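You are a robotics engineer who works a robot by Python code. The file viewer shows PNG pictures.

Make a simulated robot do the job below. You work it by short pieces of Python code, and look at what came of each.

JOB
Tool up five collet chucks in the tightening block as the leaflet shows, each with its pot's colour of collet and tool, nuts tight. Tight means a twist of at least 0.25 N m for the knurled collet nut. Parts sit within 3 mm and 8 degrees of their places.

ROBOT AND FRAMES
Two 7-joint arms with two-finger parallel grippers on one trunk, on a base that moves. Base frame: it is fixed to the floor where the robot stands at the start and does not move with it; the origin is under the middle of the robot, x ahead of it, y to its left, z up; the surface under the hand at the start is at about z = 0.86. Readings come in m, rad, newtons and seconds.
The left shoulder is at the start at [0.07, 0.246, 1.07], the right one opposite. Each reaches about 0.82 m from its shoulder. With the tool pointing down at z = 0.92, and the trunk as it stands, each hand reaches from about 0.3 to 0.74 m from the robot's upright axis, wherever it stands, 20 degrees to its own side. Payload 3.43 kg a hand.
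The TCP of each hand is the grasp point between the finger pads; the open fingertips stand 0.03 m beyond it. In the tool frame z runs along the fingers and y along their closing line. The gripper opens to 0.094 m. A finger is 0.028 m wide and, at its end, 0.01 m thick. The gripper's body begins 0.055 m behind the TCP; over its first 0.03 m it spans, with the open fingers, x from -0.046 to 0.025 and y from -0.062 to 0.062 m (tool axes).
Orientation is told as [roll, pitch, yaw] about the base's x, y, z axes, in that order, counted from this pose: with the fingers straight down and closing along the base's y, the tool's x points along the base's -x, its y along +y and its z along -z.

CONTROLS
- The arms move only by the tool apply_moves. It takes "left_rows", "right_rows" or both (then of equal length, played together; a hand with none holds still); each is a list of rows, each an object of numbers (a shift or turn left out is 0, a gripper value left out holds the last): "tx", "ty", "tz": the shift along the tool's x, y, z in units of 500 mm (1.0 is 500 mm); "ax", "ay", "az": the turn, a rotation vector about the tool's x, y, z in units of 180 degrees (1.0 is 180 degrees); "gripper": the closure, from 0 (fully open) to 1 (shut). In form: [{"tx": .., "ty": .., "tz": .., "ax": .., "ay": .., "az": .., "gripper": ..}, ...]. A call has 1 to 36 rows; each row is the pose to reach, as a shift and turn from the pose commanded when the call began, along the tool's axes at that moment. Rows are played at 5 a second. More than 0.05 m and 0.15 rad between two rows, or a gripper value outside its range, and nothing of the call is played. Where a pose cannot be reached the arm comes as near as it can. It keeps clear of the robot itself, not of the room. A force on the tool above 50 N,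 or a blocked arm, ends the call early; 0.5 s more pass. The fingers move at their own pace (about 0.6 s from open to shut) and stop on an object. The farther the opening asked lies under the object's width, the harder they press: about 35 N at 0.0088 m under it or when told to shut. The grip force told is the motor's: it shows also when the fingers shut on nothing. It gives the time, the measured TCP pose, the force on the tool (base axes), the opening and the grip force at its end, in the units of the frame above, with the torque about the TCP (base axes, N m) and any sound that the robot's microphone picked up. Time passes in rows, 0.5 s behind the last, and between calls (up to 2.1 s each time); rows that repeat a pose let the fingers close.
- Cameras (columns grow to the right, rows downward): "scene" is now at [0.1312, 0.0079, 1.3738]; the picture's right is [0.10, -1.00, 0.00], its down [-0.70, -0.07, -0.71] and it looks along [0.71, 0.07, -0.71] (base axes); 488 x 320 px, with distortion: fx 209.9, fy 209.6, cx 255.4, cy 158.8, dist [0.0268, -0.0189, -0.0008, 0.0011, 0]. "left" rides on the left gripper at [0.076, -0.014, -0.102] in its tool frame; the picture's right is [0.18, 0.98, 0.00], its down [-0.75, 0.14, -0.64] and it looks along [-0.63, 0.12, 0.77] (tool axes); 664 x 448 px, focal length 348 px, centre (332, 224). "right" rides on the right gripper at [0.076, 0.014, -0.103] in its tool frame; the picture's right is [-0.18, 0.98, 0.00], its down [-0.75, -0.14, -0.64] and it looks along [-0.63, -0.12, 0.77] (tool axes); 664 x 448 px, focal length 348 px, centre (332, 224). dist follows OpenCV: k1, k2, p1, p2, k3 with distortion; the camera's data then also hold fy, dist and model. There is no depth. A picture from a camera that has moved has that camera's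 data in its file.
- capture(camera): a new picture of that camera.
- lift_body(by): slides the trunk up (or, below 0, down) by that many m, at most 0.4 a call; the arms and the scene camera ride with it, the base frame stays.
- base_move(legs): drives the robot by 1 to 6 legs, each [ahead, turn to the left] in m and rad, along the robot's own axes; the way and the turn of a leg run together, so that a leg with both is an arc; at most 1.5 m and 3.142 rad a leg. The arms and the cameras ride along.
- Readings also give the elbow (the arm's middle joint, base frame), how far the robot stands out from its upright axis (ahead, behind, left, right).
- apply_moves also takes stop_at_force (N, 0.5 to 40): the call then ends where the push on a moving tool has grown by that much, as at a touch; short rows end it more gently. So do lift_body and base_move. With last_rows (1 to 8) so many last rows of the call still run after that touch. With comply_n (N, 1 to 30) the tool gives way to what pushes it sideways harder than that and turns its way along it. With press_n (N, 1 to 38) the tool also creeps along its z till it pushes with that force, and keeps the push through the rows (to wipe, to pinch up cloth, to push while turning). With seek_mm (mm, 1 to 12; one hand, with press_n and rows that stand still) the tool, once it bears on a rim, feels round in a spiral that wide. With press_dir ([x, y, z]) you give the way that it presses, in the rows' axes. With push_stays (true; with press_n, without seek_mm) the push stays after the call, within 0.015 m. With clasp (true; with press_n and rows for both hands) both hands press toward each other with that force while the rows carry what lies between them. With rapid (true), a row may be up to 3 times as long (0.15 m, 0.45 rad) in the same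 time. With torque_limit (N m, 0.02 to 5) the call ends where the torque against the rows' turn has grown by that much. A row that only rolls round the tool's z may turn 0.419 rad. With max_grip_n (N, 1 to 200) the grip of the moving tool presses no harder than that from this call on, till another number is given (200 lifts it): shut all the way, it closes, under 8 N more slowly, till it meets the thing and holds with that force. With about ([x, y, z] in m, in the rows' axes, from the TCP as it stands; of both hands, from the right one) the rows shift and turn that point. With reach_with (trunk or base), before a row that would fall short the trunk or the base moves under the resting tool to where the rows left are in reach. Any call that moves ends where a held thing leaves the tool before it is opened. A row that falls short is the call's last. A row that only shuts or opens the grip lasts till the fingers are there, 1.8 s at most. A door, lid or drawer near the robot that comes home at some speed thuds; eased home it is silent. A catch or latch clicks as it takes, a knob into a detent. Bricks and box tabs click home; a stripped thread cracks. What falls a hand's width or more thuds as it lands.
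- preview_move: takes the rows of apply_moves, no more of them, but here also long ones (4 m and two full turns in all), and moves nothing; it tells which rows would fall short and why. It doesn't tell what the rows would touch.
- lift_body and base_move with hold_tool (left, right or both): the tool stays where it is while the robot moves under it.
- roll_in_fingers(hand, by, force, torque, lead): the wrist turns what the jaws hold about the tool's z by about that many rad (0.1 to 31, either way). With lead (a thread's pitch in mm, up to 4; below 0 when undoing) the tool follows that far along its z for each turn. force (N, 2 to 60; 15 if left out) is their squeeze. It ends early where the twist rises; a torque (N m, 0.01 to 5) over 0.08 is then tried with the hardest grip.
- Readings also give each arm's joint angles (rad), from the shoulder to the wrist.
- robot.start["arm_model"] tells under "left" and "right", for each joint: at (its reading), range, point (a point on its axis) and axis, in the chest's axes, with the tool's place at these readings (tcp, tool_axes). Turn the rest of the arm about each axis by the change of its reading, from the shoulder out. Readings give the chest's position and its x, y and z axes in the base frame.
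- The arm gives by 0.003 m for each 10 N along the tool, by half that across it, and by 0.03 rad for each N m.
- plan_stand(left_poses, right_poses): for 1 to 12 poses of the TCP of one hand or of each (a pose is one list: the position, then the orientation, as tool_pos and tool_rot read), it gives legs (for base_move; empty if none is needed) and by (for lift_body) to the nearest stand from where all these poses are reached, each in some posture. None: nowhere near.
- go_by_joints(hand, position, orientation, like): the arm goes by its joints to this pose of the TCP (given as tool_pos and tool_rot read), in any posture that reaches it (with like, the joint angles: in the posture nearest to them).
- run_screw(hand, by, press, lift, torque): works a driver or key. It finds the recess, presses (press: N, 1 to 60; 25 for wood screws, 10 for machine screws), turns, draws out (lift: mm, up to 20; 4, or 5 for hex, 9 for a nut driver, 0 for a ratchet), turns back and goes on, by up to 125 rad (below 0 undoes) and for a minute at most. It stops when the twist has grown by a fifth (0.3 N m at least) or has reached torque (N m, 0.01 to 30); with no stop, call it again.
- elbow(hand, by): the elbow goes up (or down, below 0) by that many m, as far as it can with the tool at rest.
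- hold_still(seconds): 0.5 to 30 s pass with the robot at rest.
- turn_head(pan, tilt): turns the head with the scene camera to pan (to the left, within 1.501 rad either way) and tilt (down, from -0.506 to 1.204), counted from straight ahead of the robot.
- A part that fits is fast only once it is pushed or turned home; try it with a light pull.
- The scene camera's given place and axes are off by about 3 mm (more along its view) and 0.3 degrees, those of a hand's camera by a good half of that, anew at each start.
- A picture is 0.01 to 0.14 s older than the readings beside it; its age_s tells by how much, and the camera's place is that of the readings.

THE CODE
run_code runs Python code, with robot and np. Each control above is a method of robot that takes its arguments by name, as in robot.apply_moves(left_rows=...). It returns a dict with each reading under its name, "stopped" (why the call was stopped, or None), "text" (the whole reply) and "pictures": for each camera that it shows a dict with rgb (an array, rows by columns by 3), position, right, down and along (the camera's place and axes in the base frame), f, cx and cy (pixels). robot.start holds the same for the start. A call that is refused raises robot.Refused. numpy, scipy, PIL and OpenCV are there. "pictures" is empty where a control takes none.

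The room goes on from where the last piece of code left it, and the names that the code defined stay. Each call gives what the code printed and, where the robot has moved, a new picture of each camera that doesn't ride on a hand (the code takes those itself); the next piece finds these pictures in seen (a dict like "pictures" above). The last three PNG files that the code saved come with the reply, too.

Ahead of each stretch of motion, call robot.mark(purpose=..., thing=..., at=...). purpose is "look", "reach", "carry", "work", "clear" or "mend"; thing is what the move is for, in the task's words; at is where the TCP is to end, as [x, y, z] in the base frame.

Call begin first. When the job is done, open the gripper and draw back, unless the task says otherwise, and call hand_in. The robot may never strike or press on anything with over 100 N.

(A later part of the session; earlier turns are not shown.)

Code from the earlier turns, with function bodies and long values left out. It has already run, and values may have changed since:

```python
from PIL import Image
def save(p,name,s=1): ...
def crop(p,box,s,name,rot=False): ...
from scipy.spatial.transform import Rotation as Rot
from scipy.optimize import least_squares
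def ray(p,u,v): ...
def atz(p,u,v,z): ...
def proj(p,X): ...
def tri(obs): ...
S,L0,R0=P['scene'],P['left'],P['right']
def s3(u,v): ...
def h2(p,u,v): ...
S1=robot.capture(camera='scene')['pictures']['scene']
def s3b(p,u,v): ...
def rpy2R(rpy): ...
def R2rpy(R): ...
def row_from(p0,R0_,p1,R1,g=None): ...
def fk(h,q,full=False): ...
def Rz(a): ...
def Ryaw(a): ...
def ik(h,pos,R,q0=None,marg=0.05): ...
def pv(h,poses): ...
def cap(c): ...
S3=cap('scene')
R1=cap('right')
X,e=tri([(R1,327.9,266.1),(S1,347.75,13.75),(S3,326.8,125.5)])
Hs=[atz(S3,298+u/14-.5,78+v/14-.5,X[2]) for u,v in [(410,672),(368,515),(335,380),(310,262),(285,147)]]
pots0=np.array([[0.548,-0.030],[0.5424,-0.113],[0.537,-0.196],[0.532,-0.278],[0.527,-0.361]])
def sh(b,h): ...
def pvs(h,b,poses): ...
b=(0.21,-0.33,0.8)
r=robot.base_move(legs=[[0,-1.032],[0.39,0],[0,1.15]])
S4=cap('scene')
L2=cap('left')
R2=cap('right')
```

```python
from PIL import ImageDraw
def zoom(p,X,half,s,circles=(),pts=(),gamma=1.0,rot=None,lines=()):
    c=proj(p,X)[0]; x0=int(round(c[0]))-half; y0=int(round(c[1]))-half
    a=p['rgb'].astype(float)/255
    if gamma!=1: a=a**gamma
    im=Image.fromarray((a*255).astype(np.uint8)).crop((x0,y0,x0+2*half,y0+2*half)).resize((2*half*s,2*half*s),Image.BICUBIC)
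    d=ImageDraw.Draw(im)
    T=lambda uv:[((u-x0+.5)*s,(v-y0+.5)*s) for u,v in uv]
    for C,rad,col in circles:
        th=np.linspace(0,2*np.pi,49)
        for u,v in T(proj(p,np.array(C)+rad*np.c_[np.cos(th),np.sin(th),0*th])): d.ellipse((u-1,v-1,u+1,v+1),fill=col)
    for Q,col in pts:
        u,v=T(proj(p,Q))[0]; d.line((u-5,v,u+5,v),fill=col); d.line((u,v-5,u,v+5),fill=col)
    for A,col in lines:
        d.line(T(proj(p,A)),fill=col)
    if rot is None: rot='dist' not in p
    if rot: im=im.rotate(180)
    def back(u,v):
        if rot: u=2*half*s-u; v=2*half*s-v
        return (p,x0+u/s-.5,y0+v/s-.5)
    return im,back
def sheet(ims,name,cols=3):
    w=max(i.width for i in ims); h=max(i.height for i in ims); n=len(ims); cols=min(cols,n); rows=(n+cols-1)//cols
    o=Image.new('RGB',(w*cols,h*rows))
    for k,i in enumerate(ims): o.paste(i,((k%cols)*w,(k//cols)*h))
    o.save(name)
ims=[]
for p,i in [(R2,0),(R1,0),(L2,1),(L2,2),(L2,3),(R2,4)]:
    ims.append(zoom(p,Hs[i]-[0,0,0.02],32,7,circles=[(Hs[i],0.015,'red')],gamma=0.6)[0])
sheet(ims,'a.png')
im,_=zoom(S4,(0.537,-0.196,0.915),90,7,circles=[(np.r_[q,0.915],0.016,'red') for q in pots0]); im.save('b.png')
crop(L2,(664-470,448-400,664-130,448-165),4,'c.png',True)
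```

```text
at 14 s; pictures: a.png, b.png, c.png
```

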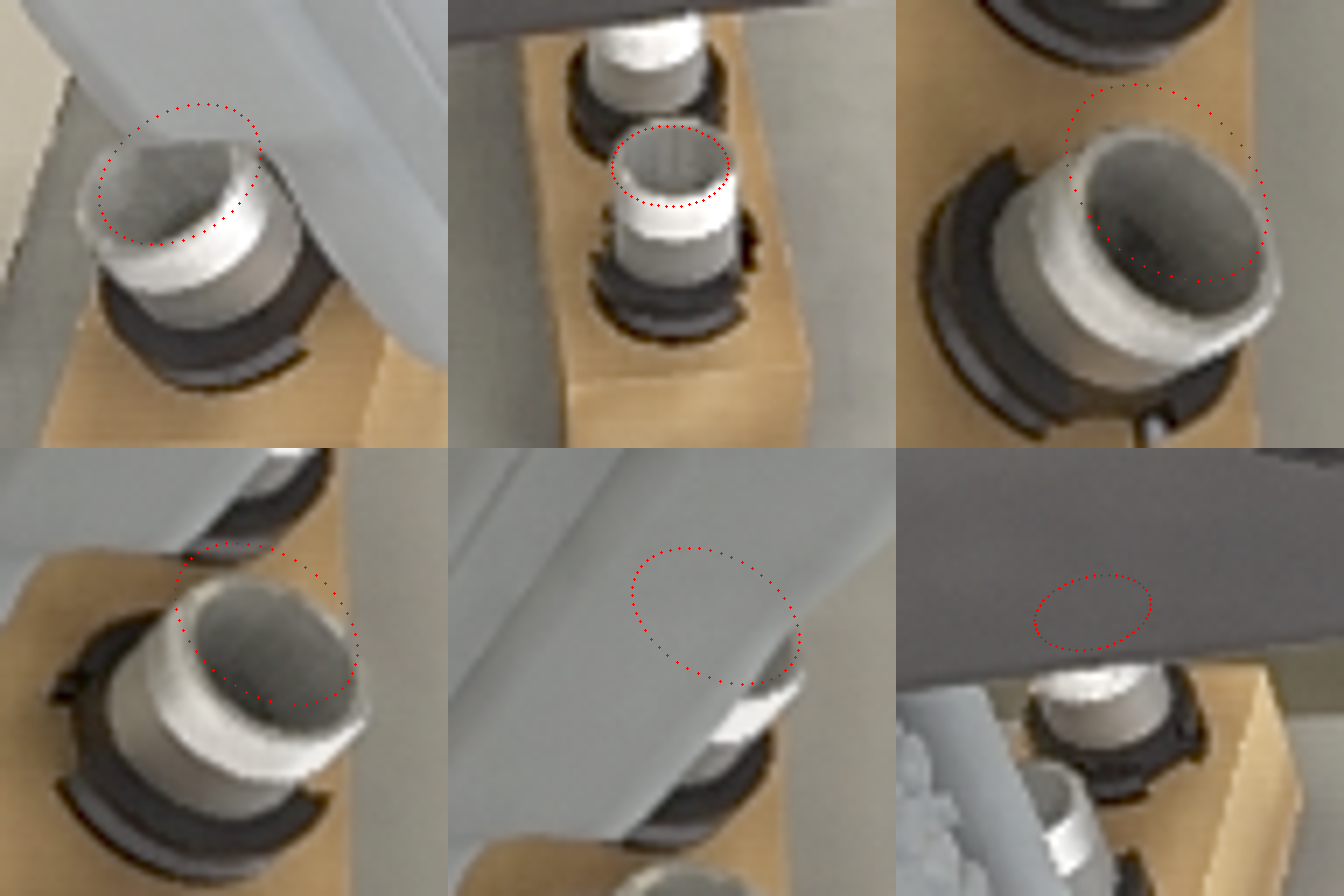

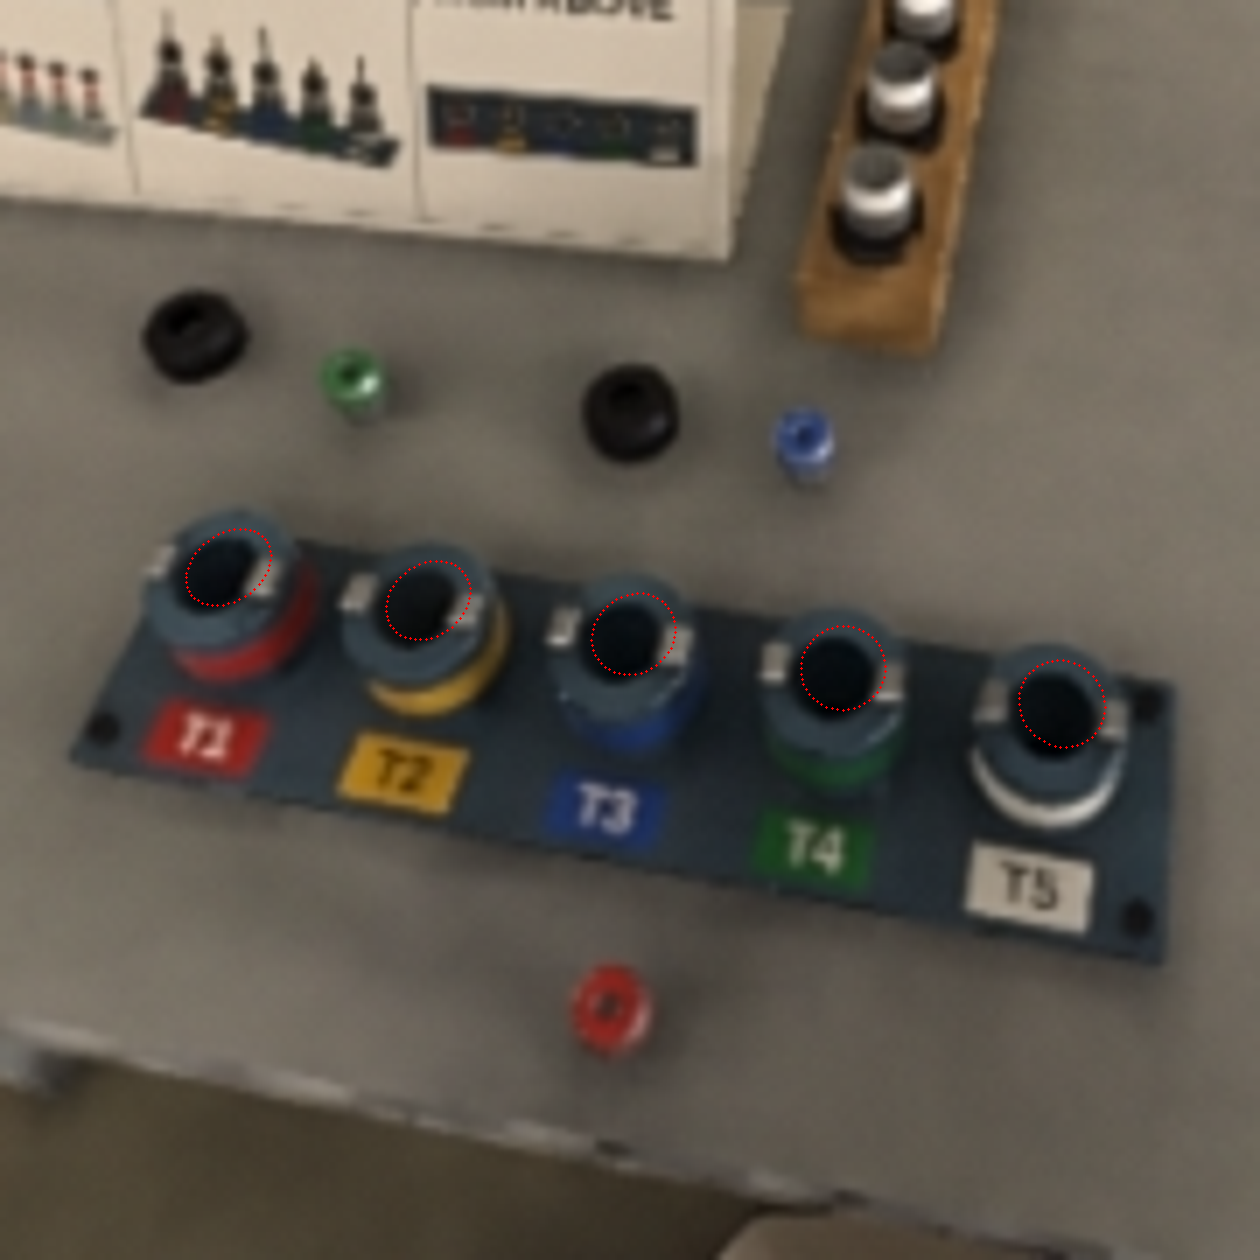

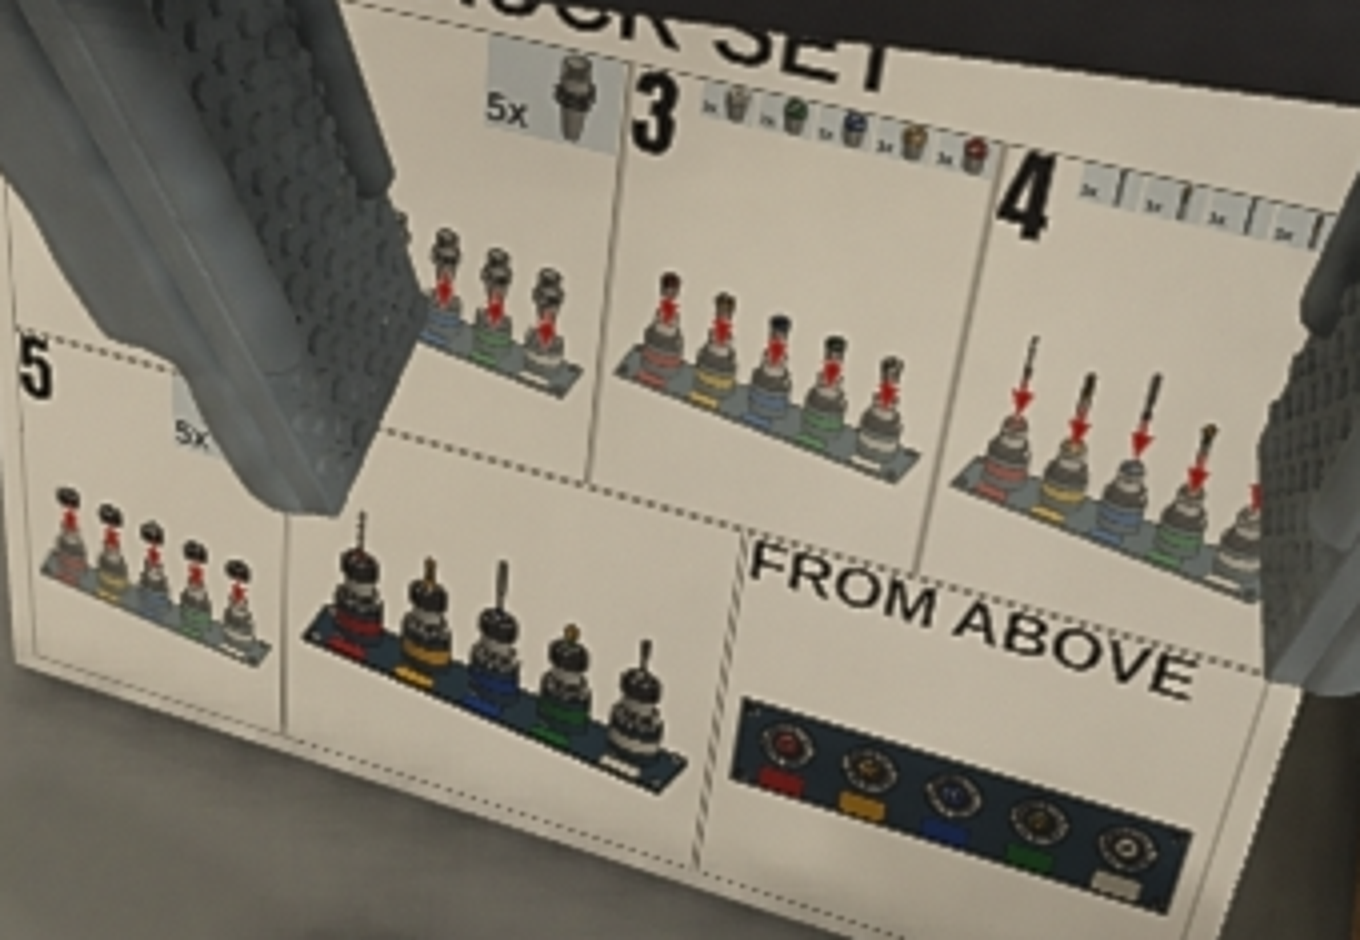

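```python
from scipy.ndimage import map_coordinates, gaussian_filter
def prep(p):
    if '_g' not in p:
        a=(p['rgb'].astype(float)/255)**0.7
        p['_g']=np.stack([gaussian_filter(a[...,k],0.5) for k in range(3)])
    return p['_g']
def edge_search(p,uv,n,w=2.5,sign=0):
    g=prep(p); t=np.arange(-w,w+1e-6,0.25)
    q=uv[:,None,:]+t[None,:,None]*n[:,None,:]
    def smp(q): return np.stack([map_coordinates(g[k],[q[...,1],q[...,0]],order=1,mode='nearest') for k in range(3)],-1)
    d=smp(q+0.6*n[:,None,:])-smp(q-0.6*n[:,None,:])
    m=np.linalg.norm(d,axis=-1) if sign==0 else np.clip(sign*d.sum(-1)/1.73,0,None)
    mw=m*np.exp(-0.25*(t/w)**2)
    k=np.clip(mw.argmax(1),1,len(t)-2); i=np.arange(len(uv))
    w3=np.stack([m[i,np.clip(k+j,0,len(t)-1)] for j in range(-3,4)],1); w3=np.clip(w3-0.6*w3.max(1,keepdims=True),0,None)+1e-9
    off=t[k]+0.25*(w3*np.arange(-3,4)).sum(1)/w3.sum(1)
    ok=(m[i,k]>0.03)&(k>1)&(k<len(t)-2)&(uv[:,0]>2)&(uv[:,1]>2)&(uv[:,0]<g.shape[2]-3)&(uv[:,1]<g.shape[1]-3)
    return uv+off[:,None]*n,ok
def circ(C,rad,th): return np.array(C)+rad*np.c_[np.cos(th),np.sin(th),0*th]
def circ_edges(p,C,rad,arc=None,sign=0,w=2.5,N=48):
    az=np.arctan2(p['position'][1]-C[1],p['position'][0]-C[0])  # azimuth toward the camera
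    th=az+(np.linspace(-np.pi,np.pi,N,endpoint=False) if arc is None else np.radians(np.linspace(arc[0],arc[1],N)))
    uv=proj(p,circ(C,rad,th)); tg=proj(p,circ(C,rad,th+1e-3))-uv
    n=np.c_[tg[:,1],-tg[:,0]]; n/=np.linalg.norm(n,axis=1)[:,None]
    n*=np.sign(((proj(p,circ(C,rad*1.02,th))-uv)*n).sum(1))[:,None]
    e,ok=edge_search(p,uv,n,w,sign)
    return th[ok],e[ok],n[ok]
def fitmodel(model,x0,ws=(3,2,1.5),prior=None):
    # model(x)-> list of (picture,C,rad,arc,sign)
    x=np.array(x0,float)
    for w in ws:
        E=[circ_edges(p,C,rad,arc,sg,w) for p,C,rad,arc,sg in model(x)]
        def f(x):
            rr=[((proj(p,circ(C,rad,th))-e)*n).sum(1) for (p,C,rad,_,_),(th,e,n) in zip(model(x),E) if len(th)]
            if prior is not None: rr.append(np.atleast_1d(prior(x)))
            return np.concatenate(rr)
        s=least_squares(f,x,loss='cauchy',f_scale=0.35,x_scale=0.001); x=s.x
    return x,float(np.median(np.abs(s.fun))),len(s.fun)
# pots: bore (dark inside), outer rim
for i,views in [(1,[R0,R1]),(2,[R0,R1]),(3,[R0,R1]),(4,[R1]),(0,[])]:
    for p in views:
        m=lambda x:[(p,[x[0],x[1],0.915],x[2],None,1),(p,[x[0],x[1],0.915],x[3],None,0)]
        x,e,n=fitmodel(m,[pots0[i][0]-0.001,pots0[i][1]+0.001,0.016,0.029],ws=(4,3,2,1.5)); print(i,x,round(e,2),n)
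ims=[zoom(p,np.r_[pots0[2],0.91],45,8,circles=[(np.r_[pots0[2],0.915],0.016,'red'),(np.r_[pots0[2],0.915],0.029,'red')],gamma=0.7)[0] for p in (R0,R1)]
sheet(ims,'a.png')
```

```text
1 [ 0.5413 -0.1139  0.0161  0.0277] 0.26 83
1 [ 0.5423 -0.1151  0.0161  0.0279] 0.17 89
2 [ 0.5361 -0.1962  0.0161  0.0274] 0.14 87
2 [ 0.5367 -0.1975  0.016   0.0281] 0.24 91
3 [ 0.5304 -0.2788  0.016   0.0282] 0.25 86
3 [ 0.5312 -0.28    0.0161  0.0282] 0.18 87
4 [ 0.5257 -0.3627  0.0159  0.0282] 0.25 86
at 14 s; pictures: a.png
```

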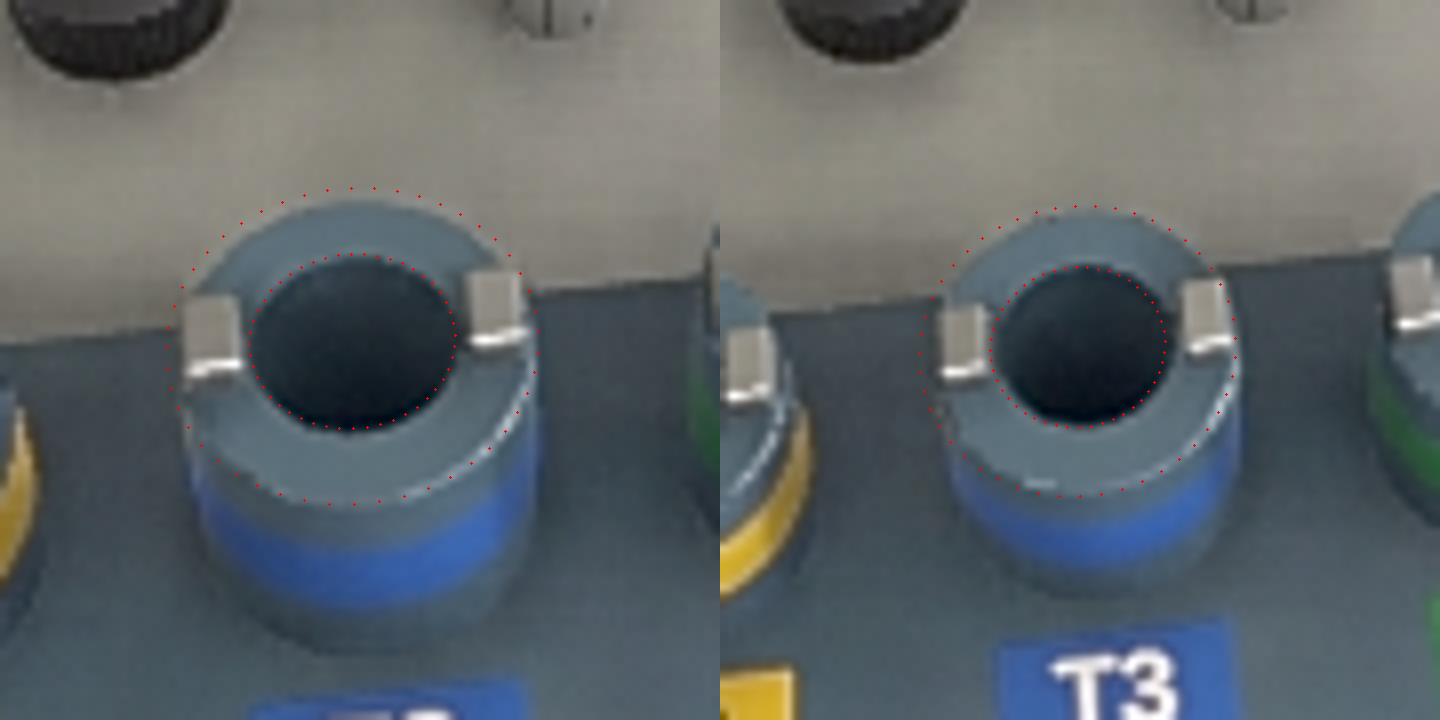

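```python
ST=r
def upd(q):
    global ST
    if 'left_tool_pos' in q: ST=q
    return q
def pose(h): return np.array(ST[h+'_tool_pos']),rpy2R(ST[h+'_tool_rot'])
def yaw_of(h): return ST[h+'_tool_rot'][2]
def G(w): return float(np.clip(1-w/0.094,0,1))
def brief(q,h):
    print(h,'t',q['clock'],'pos',q[h+'_tool_pos'],'rot',q[h+'_tool_rot'],'F',q[h+'_wrist_force'],'T',q[h+'_torque'],'w',q[h+'_width'],'g',q[h+'_grasp_force'],'q',q[h+'_joint angles'],'STOP:' ,q['stopped'])
    known=('clock','left_','right_','trunk travel','robot x','stands out','chest ','head pan')
    ex=[l for l in q['text'].split('\n') if not l.startswith(known)]
    if ex: print('   ',ex)
def plan(h,wps,vmax=0.04,wmax=0.13,acc=0.014,rad=0.04,vend=None):
    """wps: list of dict(p=,yaw= (unwrapped, optional),w=opening (optional), r=corner radius). returns list of (pos,R,g)"""
    p0,R0_=pose(h); y0=yaw_of(h); tilt0=Rot.from_matrix(R0_@Ryaw(y0).T).as_rotvec()
    w0=ST[h+'_width']; usew=any('w' in w for w in wps)
    K=[np.r_[p0,y0,w0,tilt0]]; rs=[0]
    for w in wps:
        K.append(np.r_[w.get('p',K[-1][:3]),w.get('yaw',K[-1][3]),w.get('w',K[-1][4]),w.get('tilt',np.zeros(3))]); rs.append(w.get('r',rad))
    K=np.array(K); sc=vmax/wmax
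    dist=lambda a,b:max(np.linalg.norm(a[:3]-b[:3]),sc*np.linalg.norm(np.r_[a[3]-b[3],a[5:]-b[5:]]),1e-6)
    D=[K[0]]
    for i in range(1,len(K)):
        if i<len(K)-1 and rs[i]>0:
            la,lb=dist(K[i-1],K[i]),dist(K[i],K[i+1])
            a=K[i]+(K[i-1]-K[i])*min(rs[i]/la,0.5); b=K[i]+(K[i+1]-K[i])*min(rs[i]/lb,0.5)
            D+= [D[-1]+(a-D[-1])*t for t in np.linspace(0,1,40)[1:]]
            D+= [(1-t)**2*a+2*t*(1-t)*K[i]+t*t*b for t in np.linspace(0,1,30)[1:]]
        else:
            s=D[-1]; D+=[s+(K[i]-s)*t for t in np.linspace(0,1,60)[1:]]
    D=np.array(D); ds=np.array([dist(D[i],D[i+1]) for i in range(len(D)-1)]); s=np.r_[0,np.cumsum(ds)]
    v=np.minimum(vmax,np.minimum(np.sqrt(2*acc*s+(0.3*acc)**2),np.sqrt(2*acc*0.7*(s[-1]-s)+(0.2*acc)**2)))
    t=np.r_[0,np.cumsum(ds/(0.5*(v[1:]+v[:-1])))]; n=max(1,int(np.ceil(t[-1])))
    out=[]
    for k in range(1,n+1):
        x=np.array([np.interp(k*t[-1]/n,t,D[:,j]) for j in range(D.shape[1])])
        out.append((x[:3],Rot.from_rotvec(x[5:]).as_matrix()@Ryaw(x[3]),G(x[4]) if usew else None))
    return out
def torows(h,pl):
    p0,R0_=pose(h); return [row_from(p0,R0_,p,R,g) for p,R,g in pl]
def go(h,wps,check=True,other=None,quiet=False,pk={},**kw):
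    rows=torows(h,plan(h,wps,**pk)); args={h+'_rows':rows}
    if other:
        oh='left' if h=='right' else 'right'; ro=torows(oh,plan(oh,other)); n=max(len(ro),len(rows))
        args={h+'_rows':rows+[rows[-1]]*(n-len(rows)),oh+'_rows':ro+[ro[-1]]*(n-len(ro))}
    if len(args[h+'_rows'])>36: raise Exception('too many rows %d'%len(rows))
    if check:
        t=robot.preview_move(**args)['text']
        if 'every row is in reach' not in t: raise Exception(t)
    q=upd(robot.apply_moves(**args,**kw))
    if not quiet: brief(q,h)
    return q
PICS=[]
def cap(c):
    q=robot.capture(camera=c); p=q['pictures'][c]; p['cam']=c; upd(q)
    if c!='scene': p['tp'],p['tR']=pose(c); p['width']=ST[c+'_width']
    PICS.append(p); return p
m=lambda x:[(p,[x[0],x[1],x[2]],x[3],None,0) for p in (R1,R2,S4)]
print(fitmodel(m,[0.749,-0.271,0.955,0.0155],ws=(4,3,2,1.5)))
q=robot.capture(camera='right'); print(q.keys())
robot.mark(purpose='reach',thing='first collet chuck',at=[0.749,-0.271,0.96])
go('right',[dict(p=(0.70,-0.30,1.10),yaw=0.05,w=0.07),dict(p=(0.749,-0.271,1.03),yaw=0.0,w=0.062)])
R3=cap('right'); crop(R3,(0,0,664,448),2,'right.png',True)
```

```text
(array([ 0.7434, -0.2705,  0.9612,  0.0145]), 0.30336531700773195, 125)
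dict_keys(['stopped', 'text', 'taken', 'pictures'])
right t 17.8 pos [0.7478, -0.2697, 1.0278] rot [-0.002, 0.002, 0.005] F [0.3, 0.2, 0.2] T [-0.01, 0.01, -0.01] w 0.062 g 0.0 q [2.039, 0.024, 0.986, 1.145, -0.424, -1.569, 1.447] STOP: None
    ["right joints allow a turn about the tool's z of: [1.92, -5.236]"]
at 18 s; pictures: scene, right.png
```

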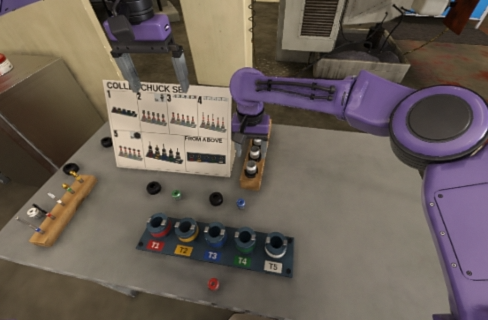

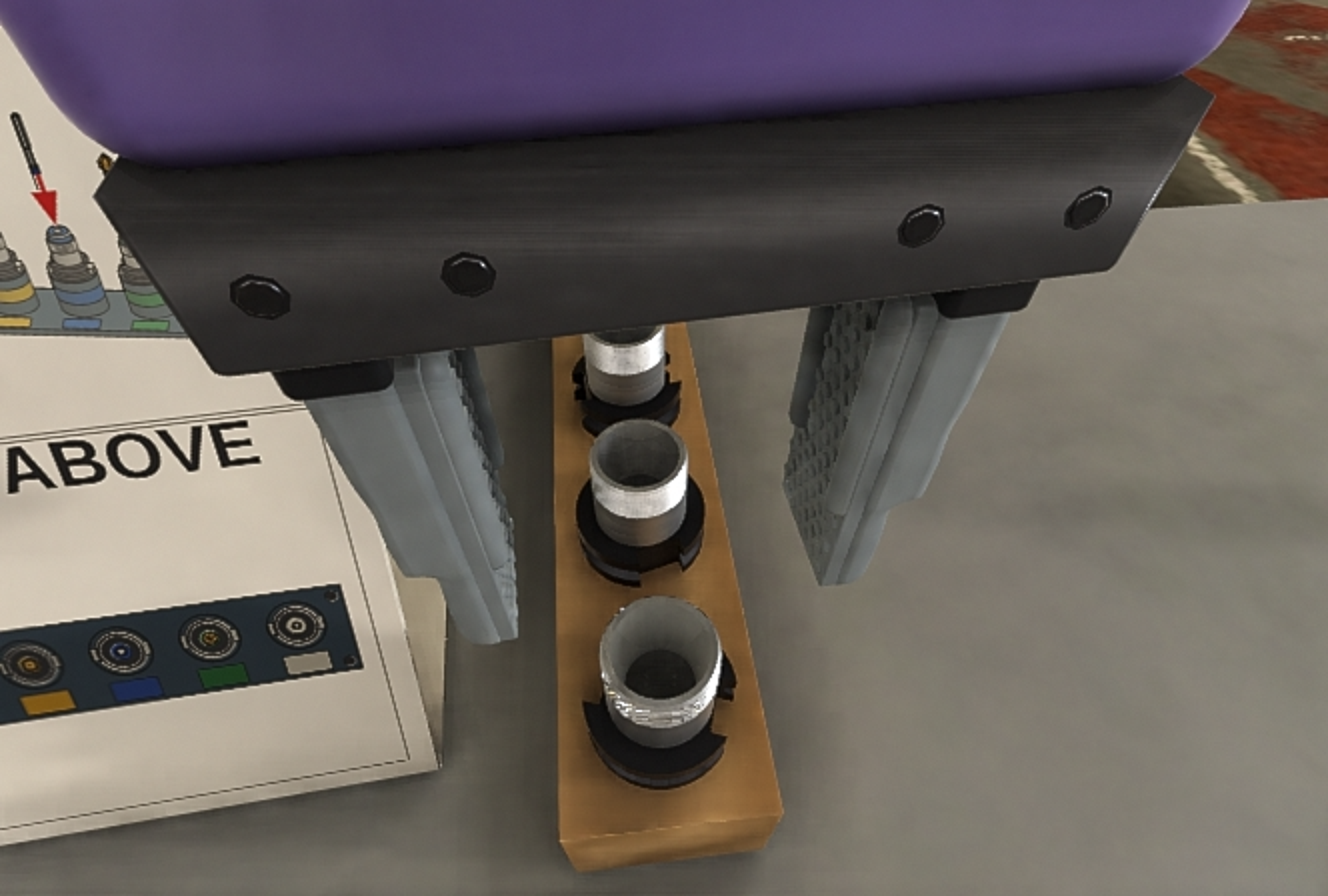

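```python
x,e,n=fitmodel(lambda x:[(p,[x[0],x[1],x[2]],x[3],None,0) for p in (R3,)]+[(R1,[x[0],x[1],x[2]],x[3],(100,260),0)],[0.7434,-0.2705,0.960,0.0157],ws=(5,3,2,1.5)); print(x,e,n)
H1=x[:3]
a,ba=zoom(R3,H1-[0,0,0.015],55,9,circles=[(H1,x[3],'red')],gamma=0.55)
b,bb=zoom(R3,H1+[0.065,-0.004,-0.015],55,9,gamma=0.55)
a.save('a.png'); b.save('b.png')
c,bc=zoom(L2,H1+[0.065,-0.004,-0.02],36,13,gamma=0.55); c.save('c.png')
```

```text
[ 0.7434 -0.2693  0.9622  0.014 ] 0.20788230488796292 85
at 18 s; pictures: a.png, b.png, c.png
```

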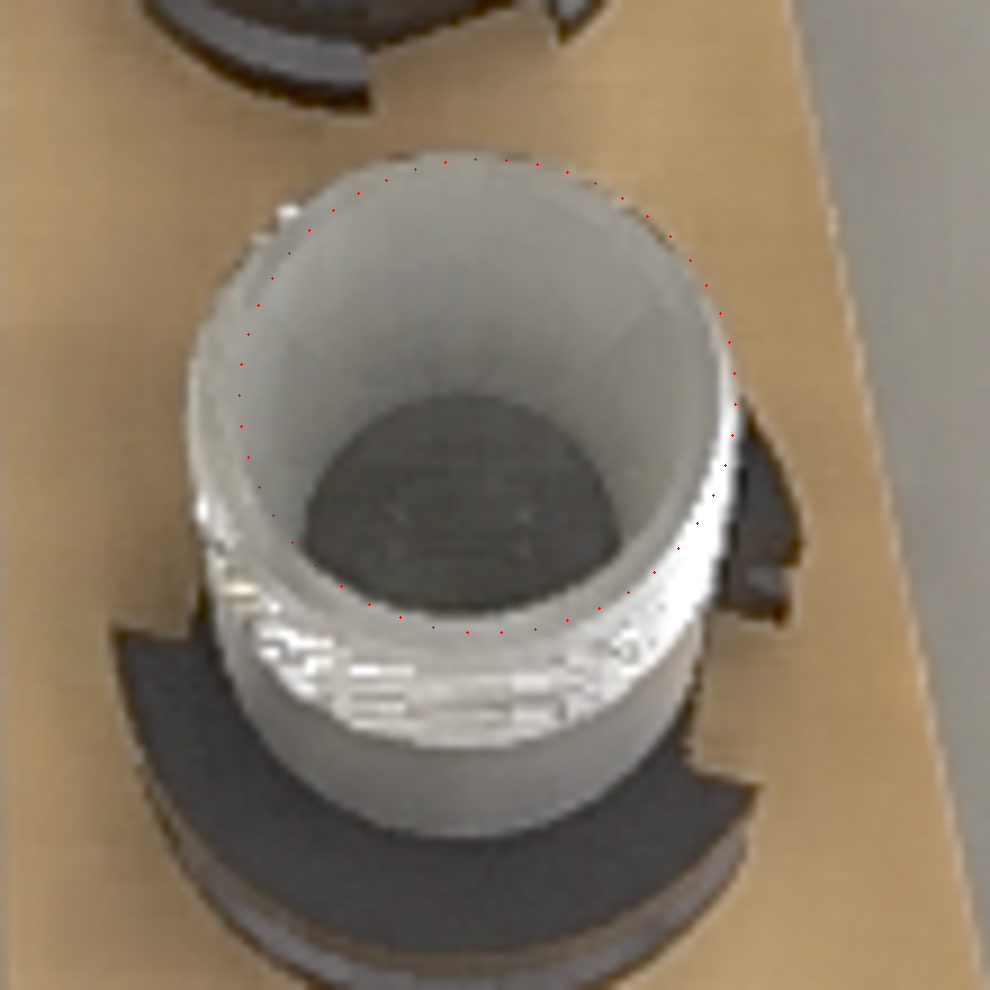

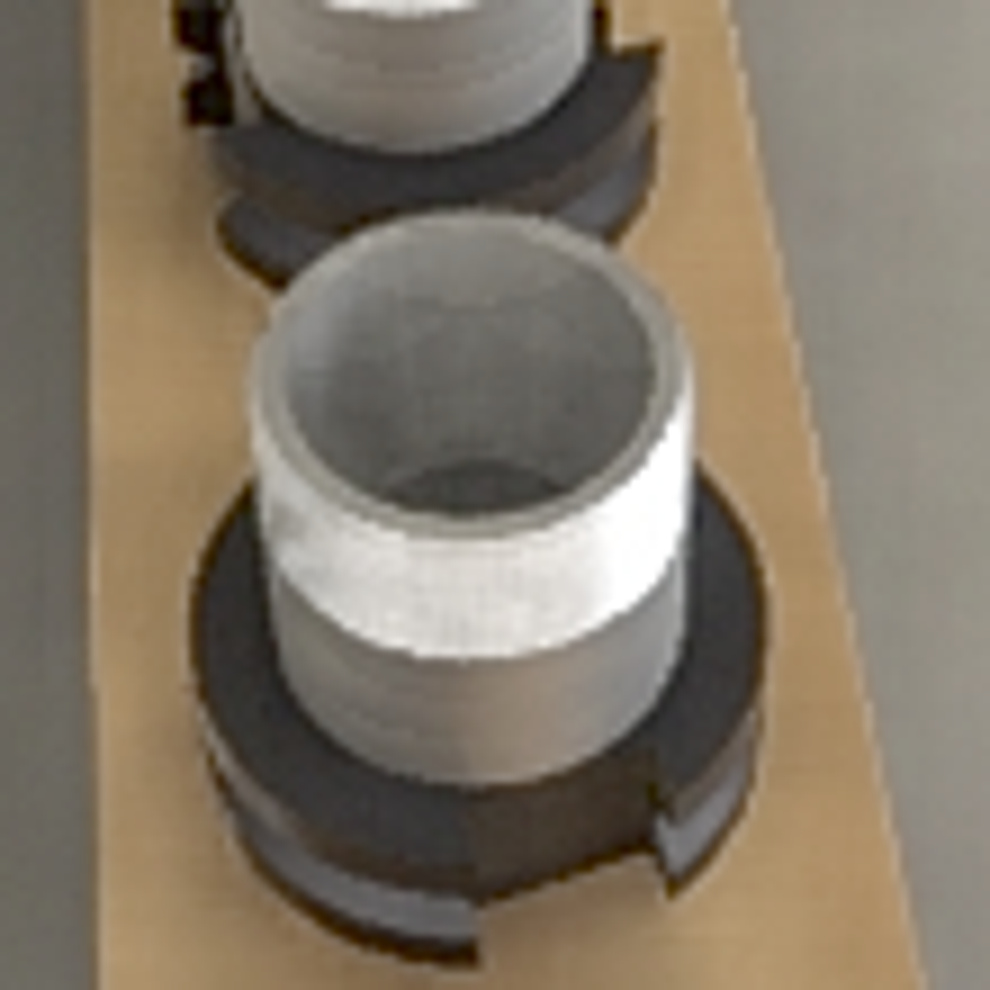

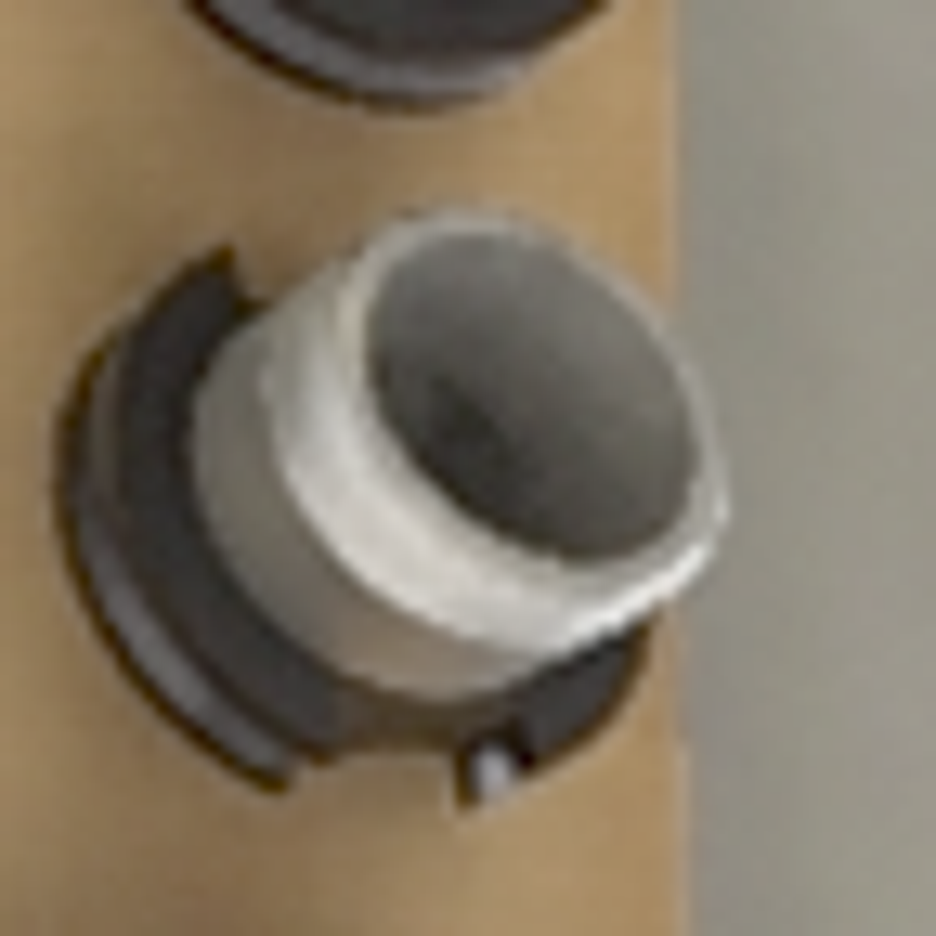

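```python
def cres(obs,C,rad):
    p,u,v=obs; X=atz(p,u,v,C[2]); d=X[:2]-np.array(C[:2]); Q=np.r_[np.array(C[:2])+rad*d/np.linalg.norm(d),C[2]]
    th=np.arctan2(d[1],d[0]); a=proj(p,circ(C,rad,np.array([th,th+1e-3]))); t=a[1]-a[0]; n=np.array([t[1],-t[0]])/np.linalg.norm(t)
    return float((np.array([u,v])-a[0])@n)
D1=dict(ro=[ba(465,150),ba(335,190),ba(193,400),ba(737,400),ba(600,180)],ri=[ba(465,613),ba(303,543),ba(625,548),ba(715,390)],
        rb=[ba(460,838),ba(300,775),ba(620,785)],rf=[ba(450,955),ba(250,872),ba(650,895),ba(110,628),ba(760,787),ba(803,535),ba(750,410)])
D2=dict(ro=[bb(470,208),bb(250,390),bb(693,385),bb(470,540),bc(460,210),bc(728,500),bc(620,280)],ri=[bb(282,385),bb(660,380),bb(470,518),bc(365,335),bc(470,232),bc(695,465),bc(590,560),bc(450,490)],
        rb=[bb(480,785),bb(350,752),bb(610,742),bc(192,440),bc(440,700),bc(260,600)],rf=[bb(190,620),bb(770,620),bb(300,800),bb(725,490),bc(228,245),bc(128,420),bc(620,690)])
def f(x):
    o=[]
    for D,c in ((D1,x[0:2]),(D2,x[2:4])):
        for k,z,rr in (('ro',x[4],x[6]),('ri',x[4],x[7]),('rb',x[5],x[8]),('rf',x[5],x[9])):
            o+=[cres(ob,[c[0],c[1],z],rr) for ob in D[k]]
    return np.array(o)
s=least_squares(f,[0.744,-0.269,0.81,-0.273,0.96,0.925,0.0157,0.0135,0.0155,0.023],x_scale=0.001,loss='soft_l1',f_scale=0.4); print(s.x,np.round(s.fun,1))
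xh=s.x
for ob in [ba(110,628),ba(760,787),ba(800,562)]:
    X=atz(*ob,xh[5]); d=X[:2]-xh[:2]; print(np.degrees(np.arctan2(d[1],d[0])),np.linalg.norm(d))
for z in [0.91,0.913,0.916]:
  for ob in [bb(480,968),bb(672,895)]:
    X=atz(*ob,z); d=X[:2]-xh[2:4]; print(z,np.degrees(np.arctan2(d[1],d[0])),np.linalg.norm(d))
```

```text
[ 0.7443 -0.2682  0.8093 -0.2725  0.9599  0.9307  0.0154  0.013   0.0161  0.0224] [ 0.4  1.  -0.5 -0.3 -0.1  0.2  0.5  0.3 -2.6  0.1  0.2  0.1 -0.8  0.1  0.  -1.  -0.1  0.3  0.4  0.  -0.2 -0.6  0.7  0.6 -0.   1.2 -0.5 -0.7 -0.1
 -0.2  0.1  0.4 -0.1  0.6  0.  -0.2  0.3 -0.4 -0.6 -0.4 -0.1 -0.3  0.9 -0.2 -0.   0.3  1.1]
87.85648089949217 0.022947397051625268
-135.78754163764603 0.022399795933075808
-97.45011827168602 0.021671339376915906
0.91 169.67946121109134 0.020101663903993816
0.91 -141.98759366383044 0.02038810092836754
0.913 169.9532216930968 0.02172132824200928
0.913 -145.57473016394897 0.021489008902319726
0.916 170.1889843791206 0.023341419641617
0.916 -148.80099258386502 0.022665784858112294
at 18 s; pictures: none, as the robot has not moved
```

```python
def grasp(h,wps,g=1.0,pk={},nclose=1,**kw):
    rows=torows(h,plan(h,wps,**pk)); last=dict(rows[-1]); rows.append(dict(last)); last['gripper']=g
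    rows+= [dict(last)]*nclose
    t=robot.preview_move(**{h+'_rows':rows})['text']
    if 'every row is in reach' not in t: raise Exception(t)
    q=upd(robot.apply_moves(**{h+'_rows':rows},**kw)); brief(q,h); return q
robot.mark(purpose='reach',thing='first collet chuck',at=[0.7443,-0.2682,0.965])
grasp('right',[dict(p=(0.7443,-0.2682,1.0),yaw=0,w=0.055,r=0.02),dict(p=(0.7443,-0.2682,0.965),yaw=0,w=0.05)],pk=dict(vmax=0.025))
R4=cap('right'); crop(R4,(0,0,664,448),2,'right.png',True)
```

```text
right t 20.3 pos [0.7441, -0.2681, 0.9672] rot [0.002, 0.001, -0.004] F [-0.2, -0.2, 0.4] T [-0.01, -0.02, 0.0] w 0.0295 g 35.1 q [1.951, 0.016, 0.946, 1.18, -0.532, -1.428, 1.435] STOP: None
    ["right joints allow a turn about the tool's z of: [1.92, -4.887]"]
at 20 s; pictures: scene, right.png
```

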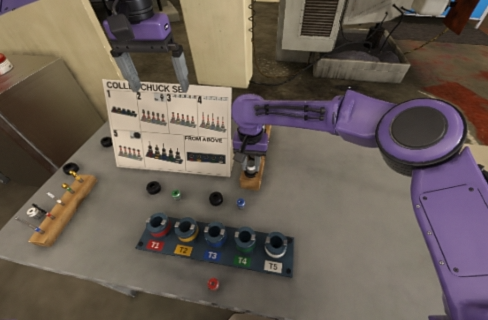

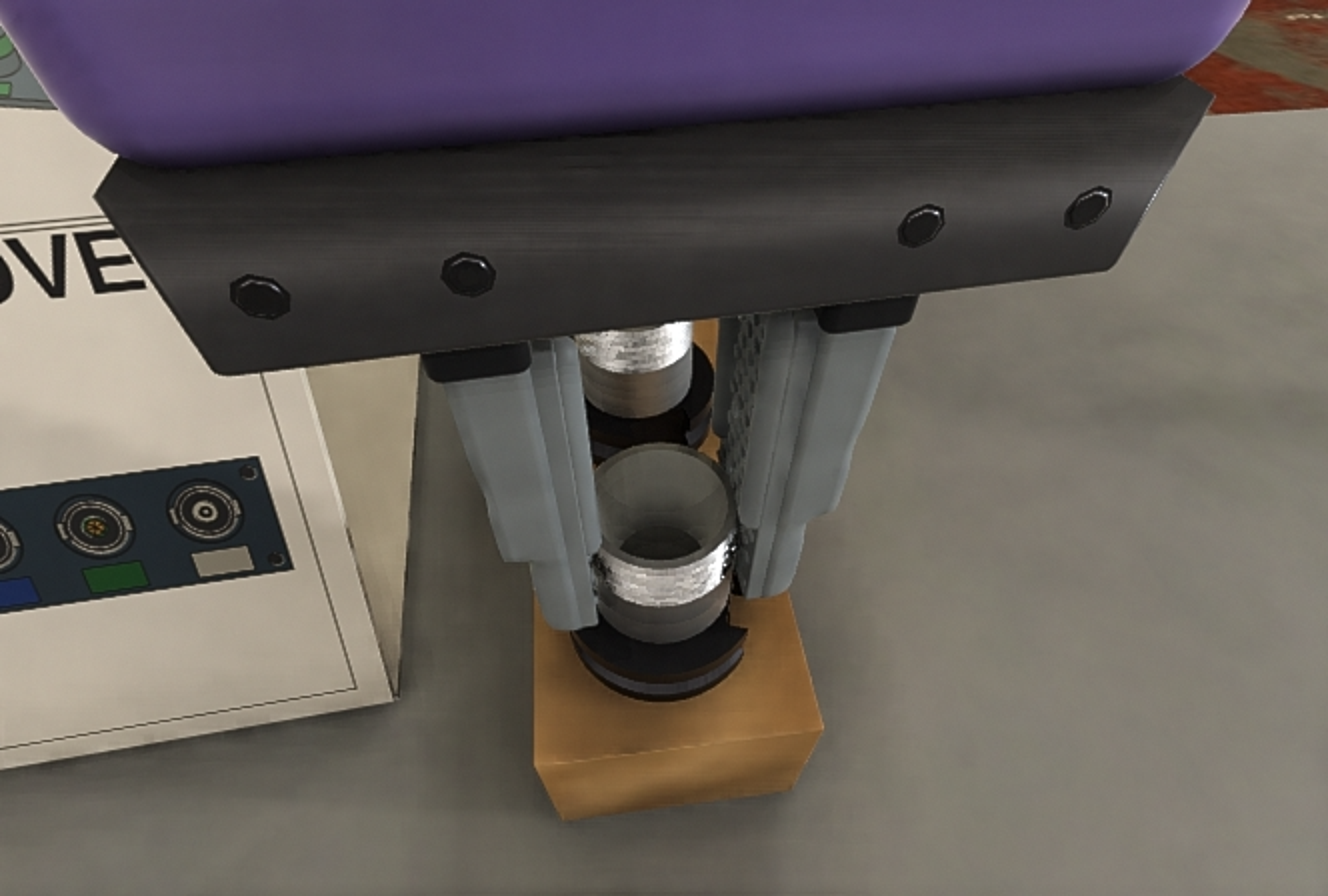

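```python
POT=np.array([[0.5469,-0.0316],[0.5415,-0.1142],[0.5361,-0.1967],[0.5307,-0.2793],[0.5252,-0.3618]])
robot.mark(purpose='carry',thing='first collet chuck to pot T5',at=[0.5252,-0.3618,0.967])
p,_=pose('right')
go('right',[dict(p=(p[0],p[1],1.062),r=0.025),dict(p=(0.5252,-0.3618,1.062),yaw=0.357,r=0.025),dict(p=(0.5252,-0.3618,1.035),yaw=0.357)],pk=dict(vmax=0.035,acc=0.01))
R5=cap('right'); crop(R5,(0,0,664,448),2,'right.png',True)
a,ba=zoom(R5,np.r_[POT[4],0.94],90,6,circles=[(np.r_[POT[4],0.915],0.016,'red'),(np.r_[POT[4],0.915],0.028,'red')],gamma=0.6); a.save('a.png')
```

```text
right t 23.6 pos [0.5257, -0.3611, 1.0348] rot [0.003, 0.002, 0.355] F [0.9, -0.1, -4.6] T [0.0, -0.01, 0.02] w 0.0295 g 34.9 q [2.4, 0.485, 1.044, 2.248, -0.635, -1.311, 1.543] STOP: None
    ["right joints allow a turn about the tool's z of: [2.269, -5.585]"]
at 24 s; pictures: scene, right.png, a.png
```

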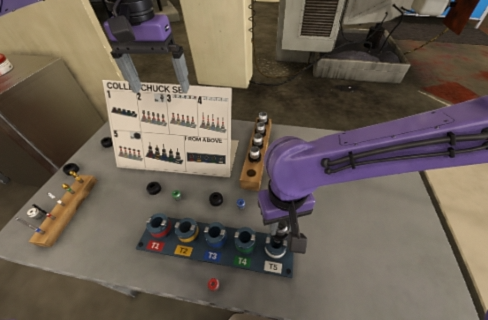

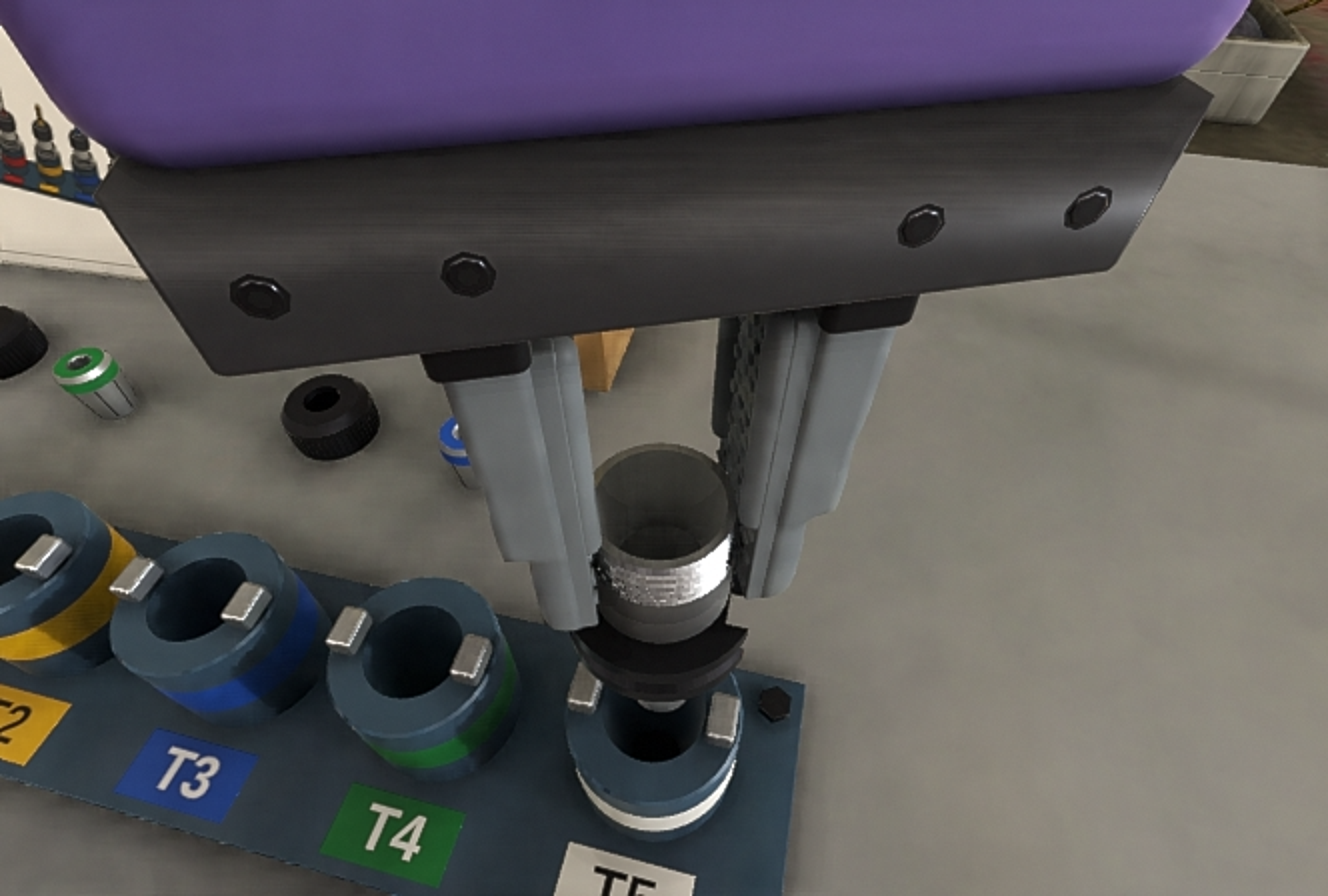

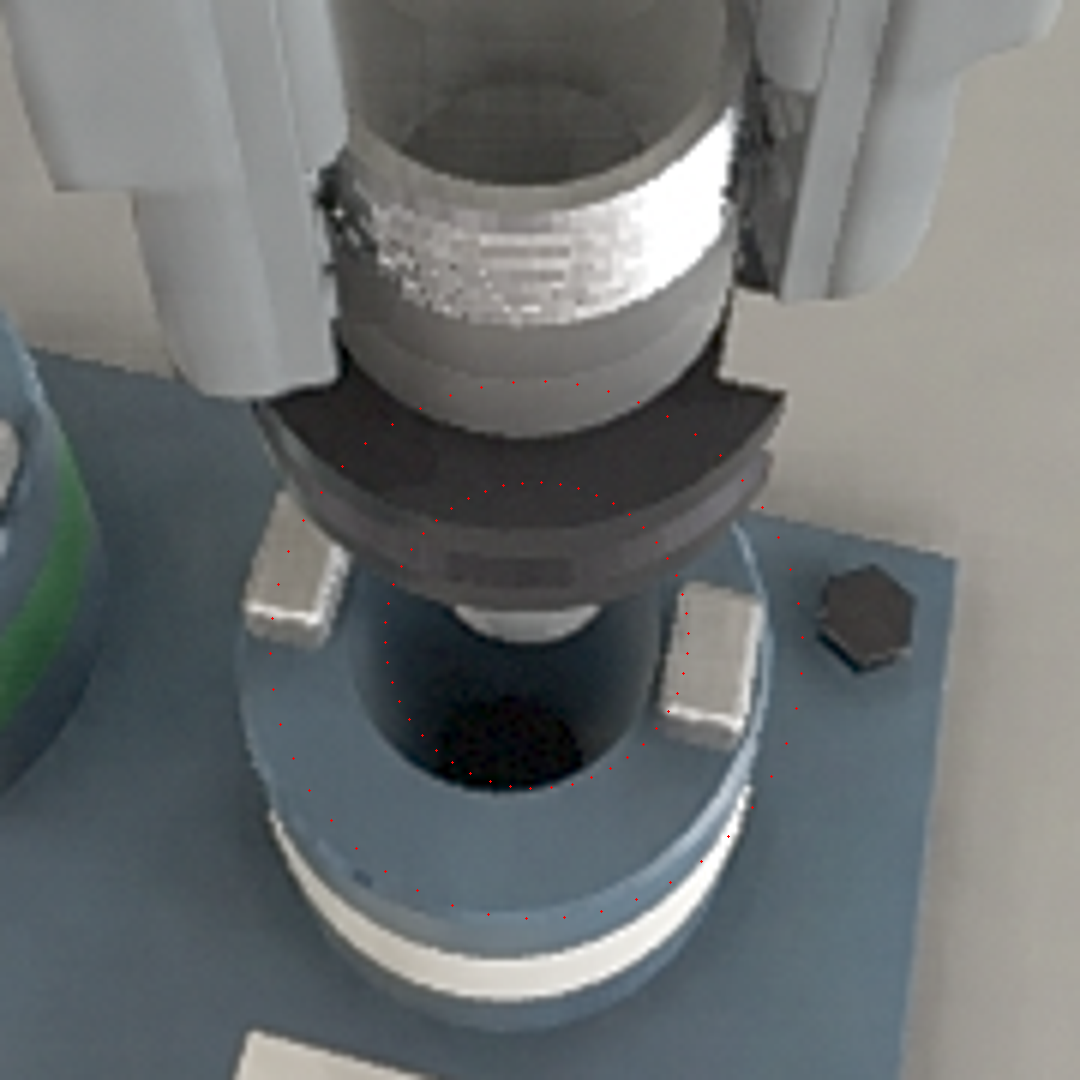

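```python
def potmodel(p,idx,c,ang,z,sp=0.08275):
    o=[]
    for i,arcs in idx:
        C=[c[0]+(2-i)*sp*np.cos(ang),c[1]+(2-i)*sp*np.sin(ang),z]
        for arc in arcs: o.append((p,C,0.01605,arc,1))
    return o
idx=[(2,[None]),(3,[None]),(4,[(-80,80)])]
x,e,n=fitmodel(lambda x:potmodel(R5,idx,x[:2],x[2],x[3]),[0.535,-0.194,np.radians(86.2),0.915],ws=(6,4,2.5,1.5)); print(x,np.degrees(x[2]),e,n)
x5,e,n=fitmodel(lambda x:[(R5,[x[0],x[1],0.915],0.01605,(-80,80),1)],[0.524,-0.359],ws=(4,2.5,1.5)); print('T5',x5,e,n)
# held chuck, tool frame
tp,tR=R5['tp'],R5['tR']
def holdm(p,c,zt): return [(p,[c[0],c[1],zt],0.0130,(-60,60),1),(p,[c[0],c[1],zt],0.0154,(130,230),0),(p,[c[0],c[1],zt-0.0292],0.0161,(-70,70),-1)]
xx,e,n=fitmodel(lambda x:holdm(R5,x[:2],x[2]),[tp[0],tp[1],tp[2]-0.007],ws=(5,3,2,1.5)); print(xx,e,n,'tool frame',tR.T@(xx-tp))
for ob in [ba(250,402),ba(786,393)]:
    X=atz(*ob,xx[2]-0.0292); d=X[:2]-xx[:2]; print(np.degrees(np.arctan2(d[1],d[0])),np.linalg.norm(d))
Cs=[c[1] for c in potmodel(R5,idx,x[:2],x[2],x[3])]; print(Cs)
a,_=zoom(R5,np.r_[POT[4],0.97],110,5,circles=[(c,0.016,'red') for c in Cs]+[(m[1],m[2],'yellow') for m in holdm(R5,xx[:2],xx[2])],gamma=0.6); a.save('a.png')
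```

```text
[ 0.5352 -0.1933  1.503   0.9159] 86.11476399604214 0.15919629962358406 119
T5 [ 0.5242 -0.3583] 0.10023842979880034 44
[ 0.5265 -0.3607  1.0249] 0.11151975120478431 141 tool frame [-0.0009  0.0001  0.0099]
133.8940405418572 0.023956731020990895
-114.49713636227922 0.022893558262581815
[[np.float64(0.535214236144284), np.float64(-0.19332492267474627), np.float64(0.915875393733405)], [np.float64(0.5296072446983957), np.float64(-0.27588474430079957), np.float64(0.915875393733405)], [np.float64(0.5240002532525074), np.float64(-0.3584445659268528), np.float64(0.915875393733405)]]
at 24 s; pictures: a.png
```

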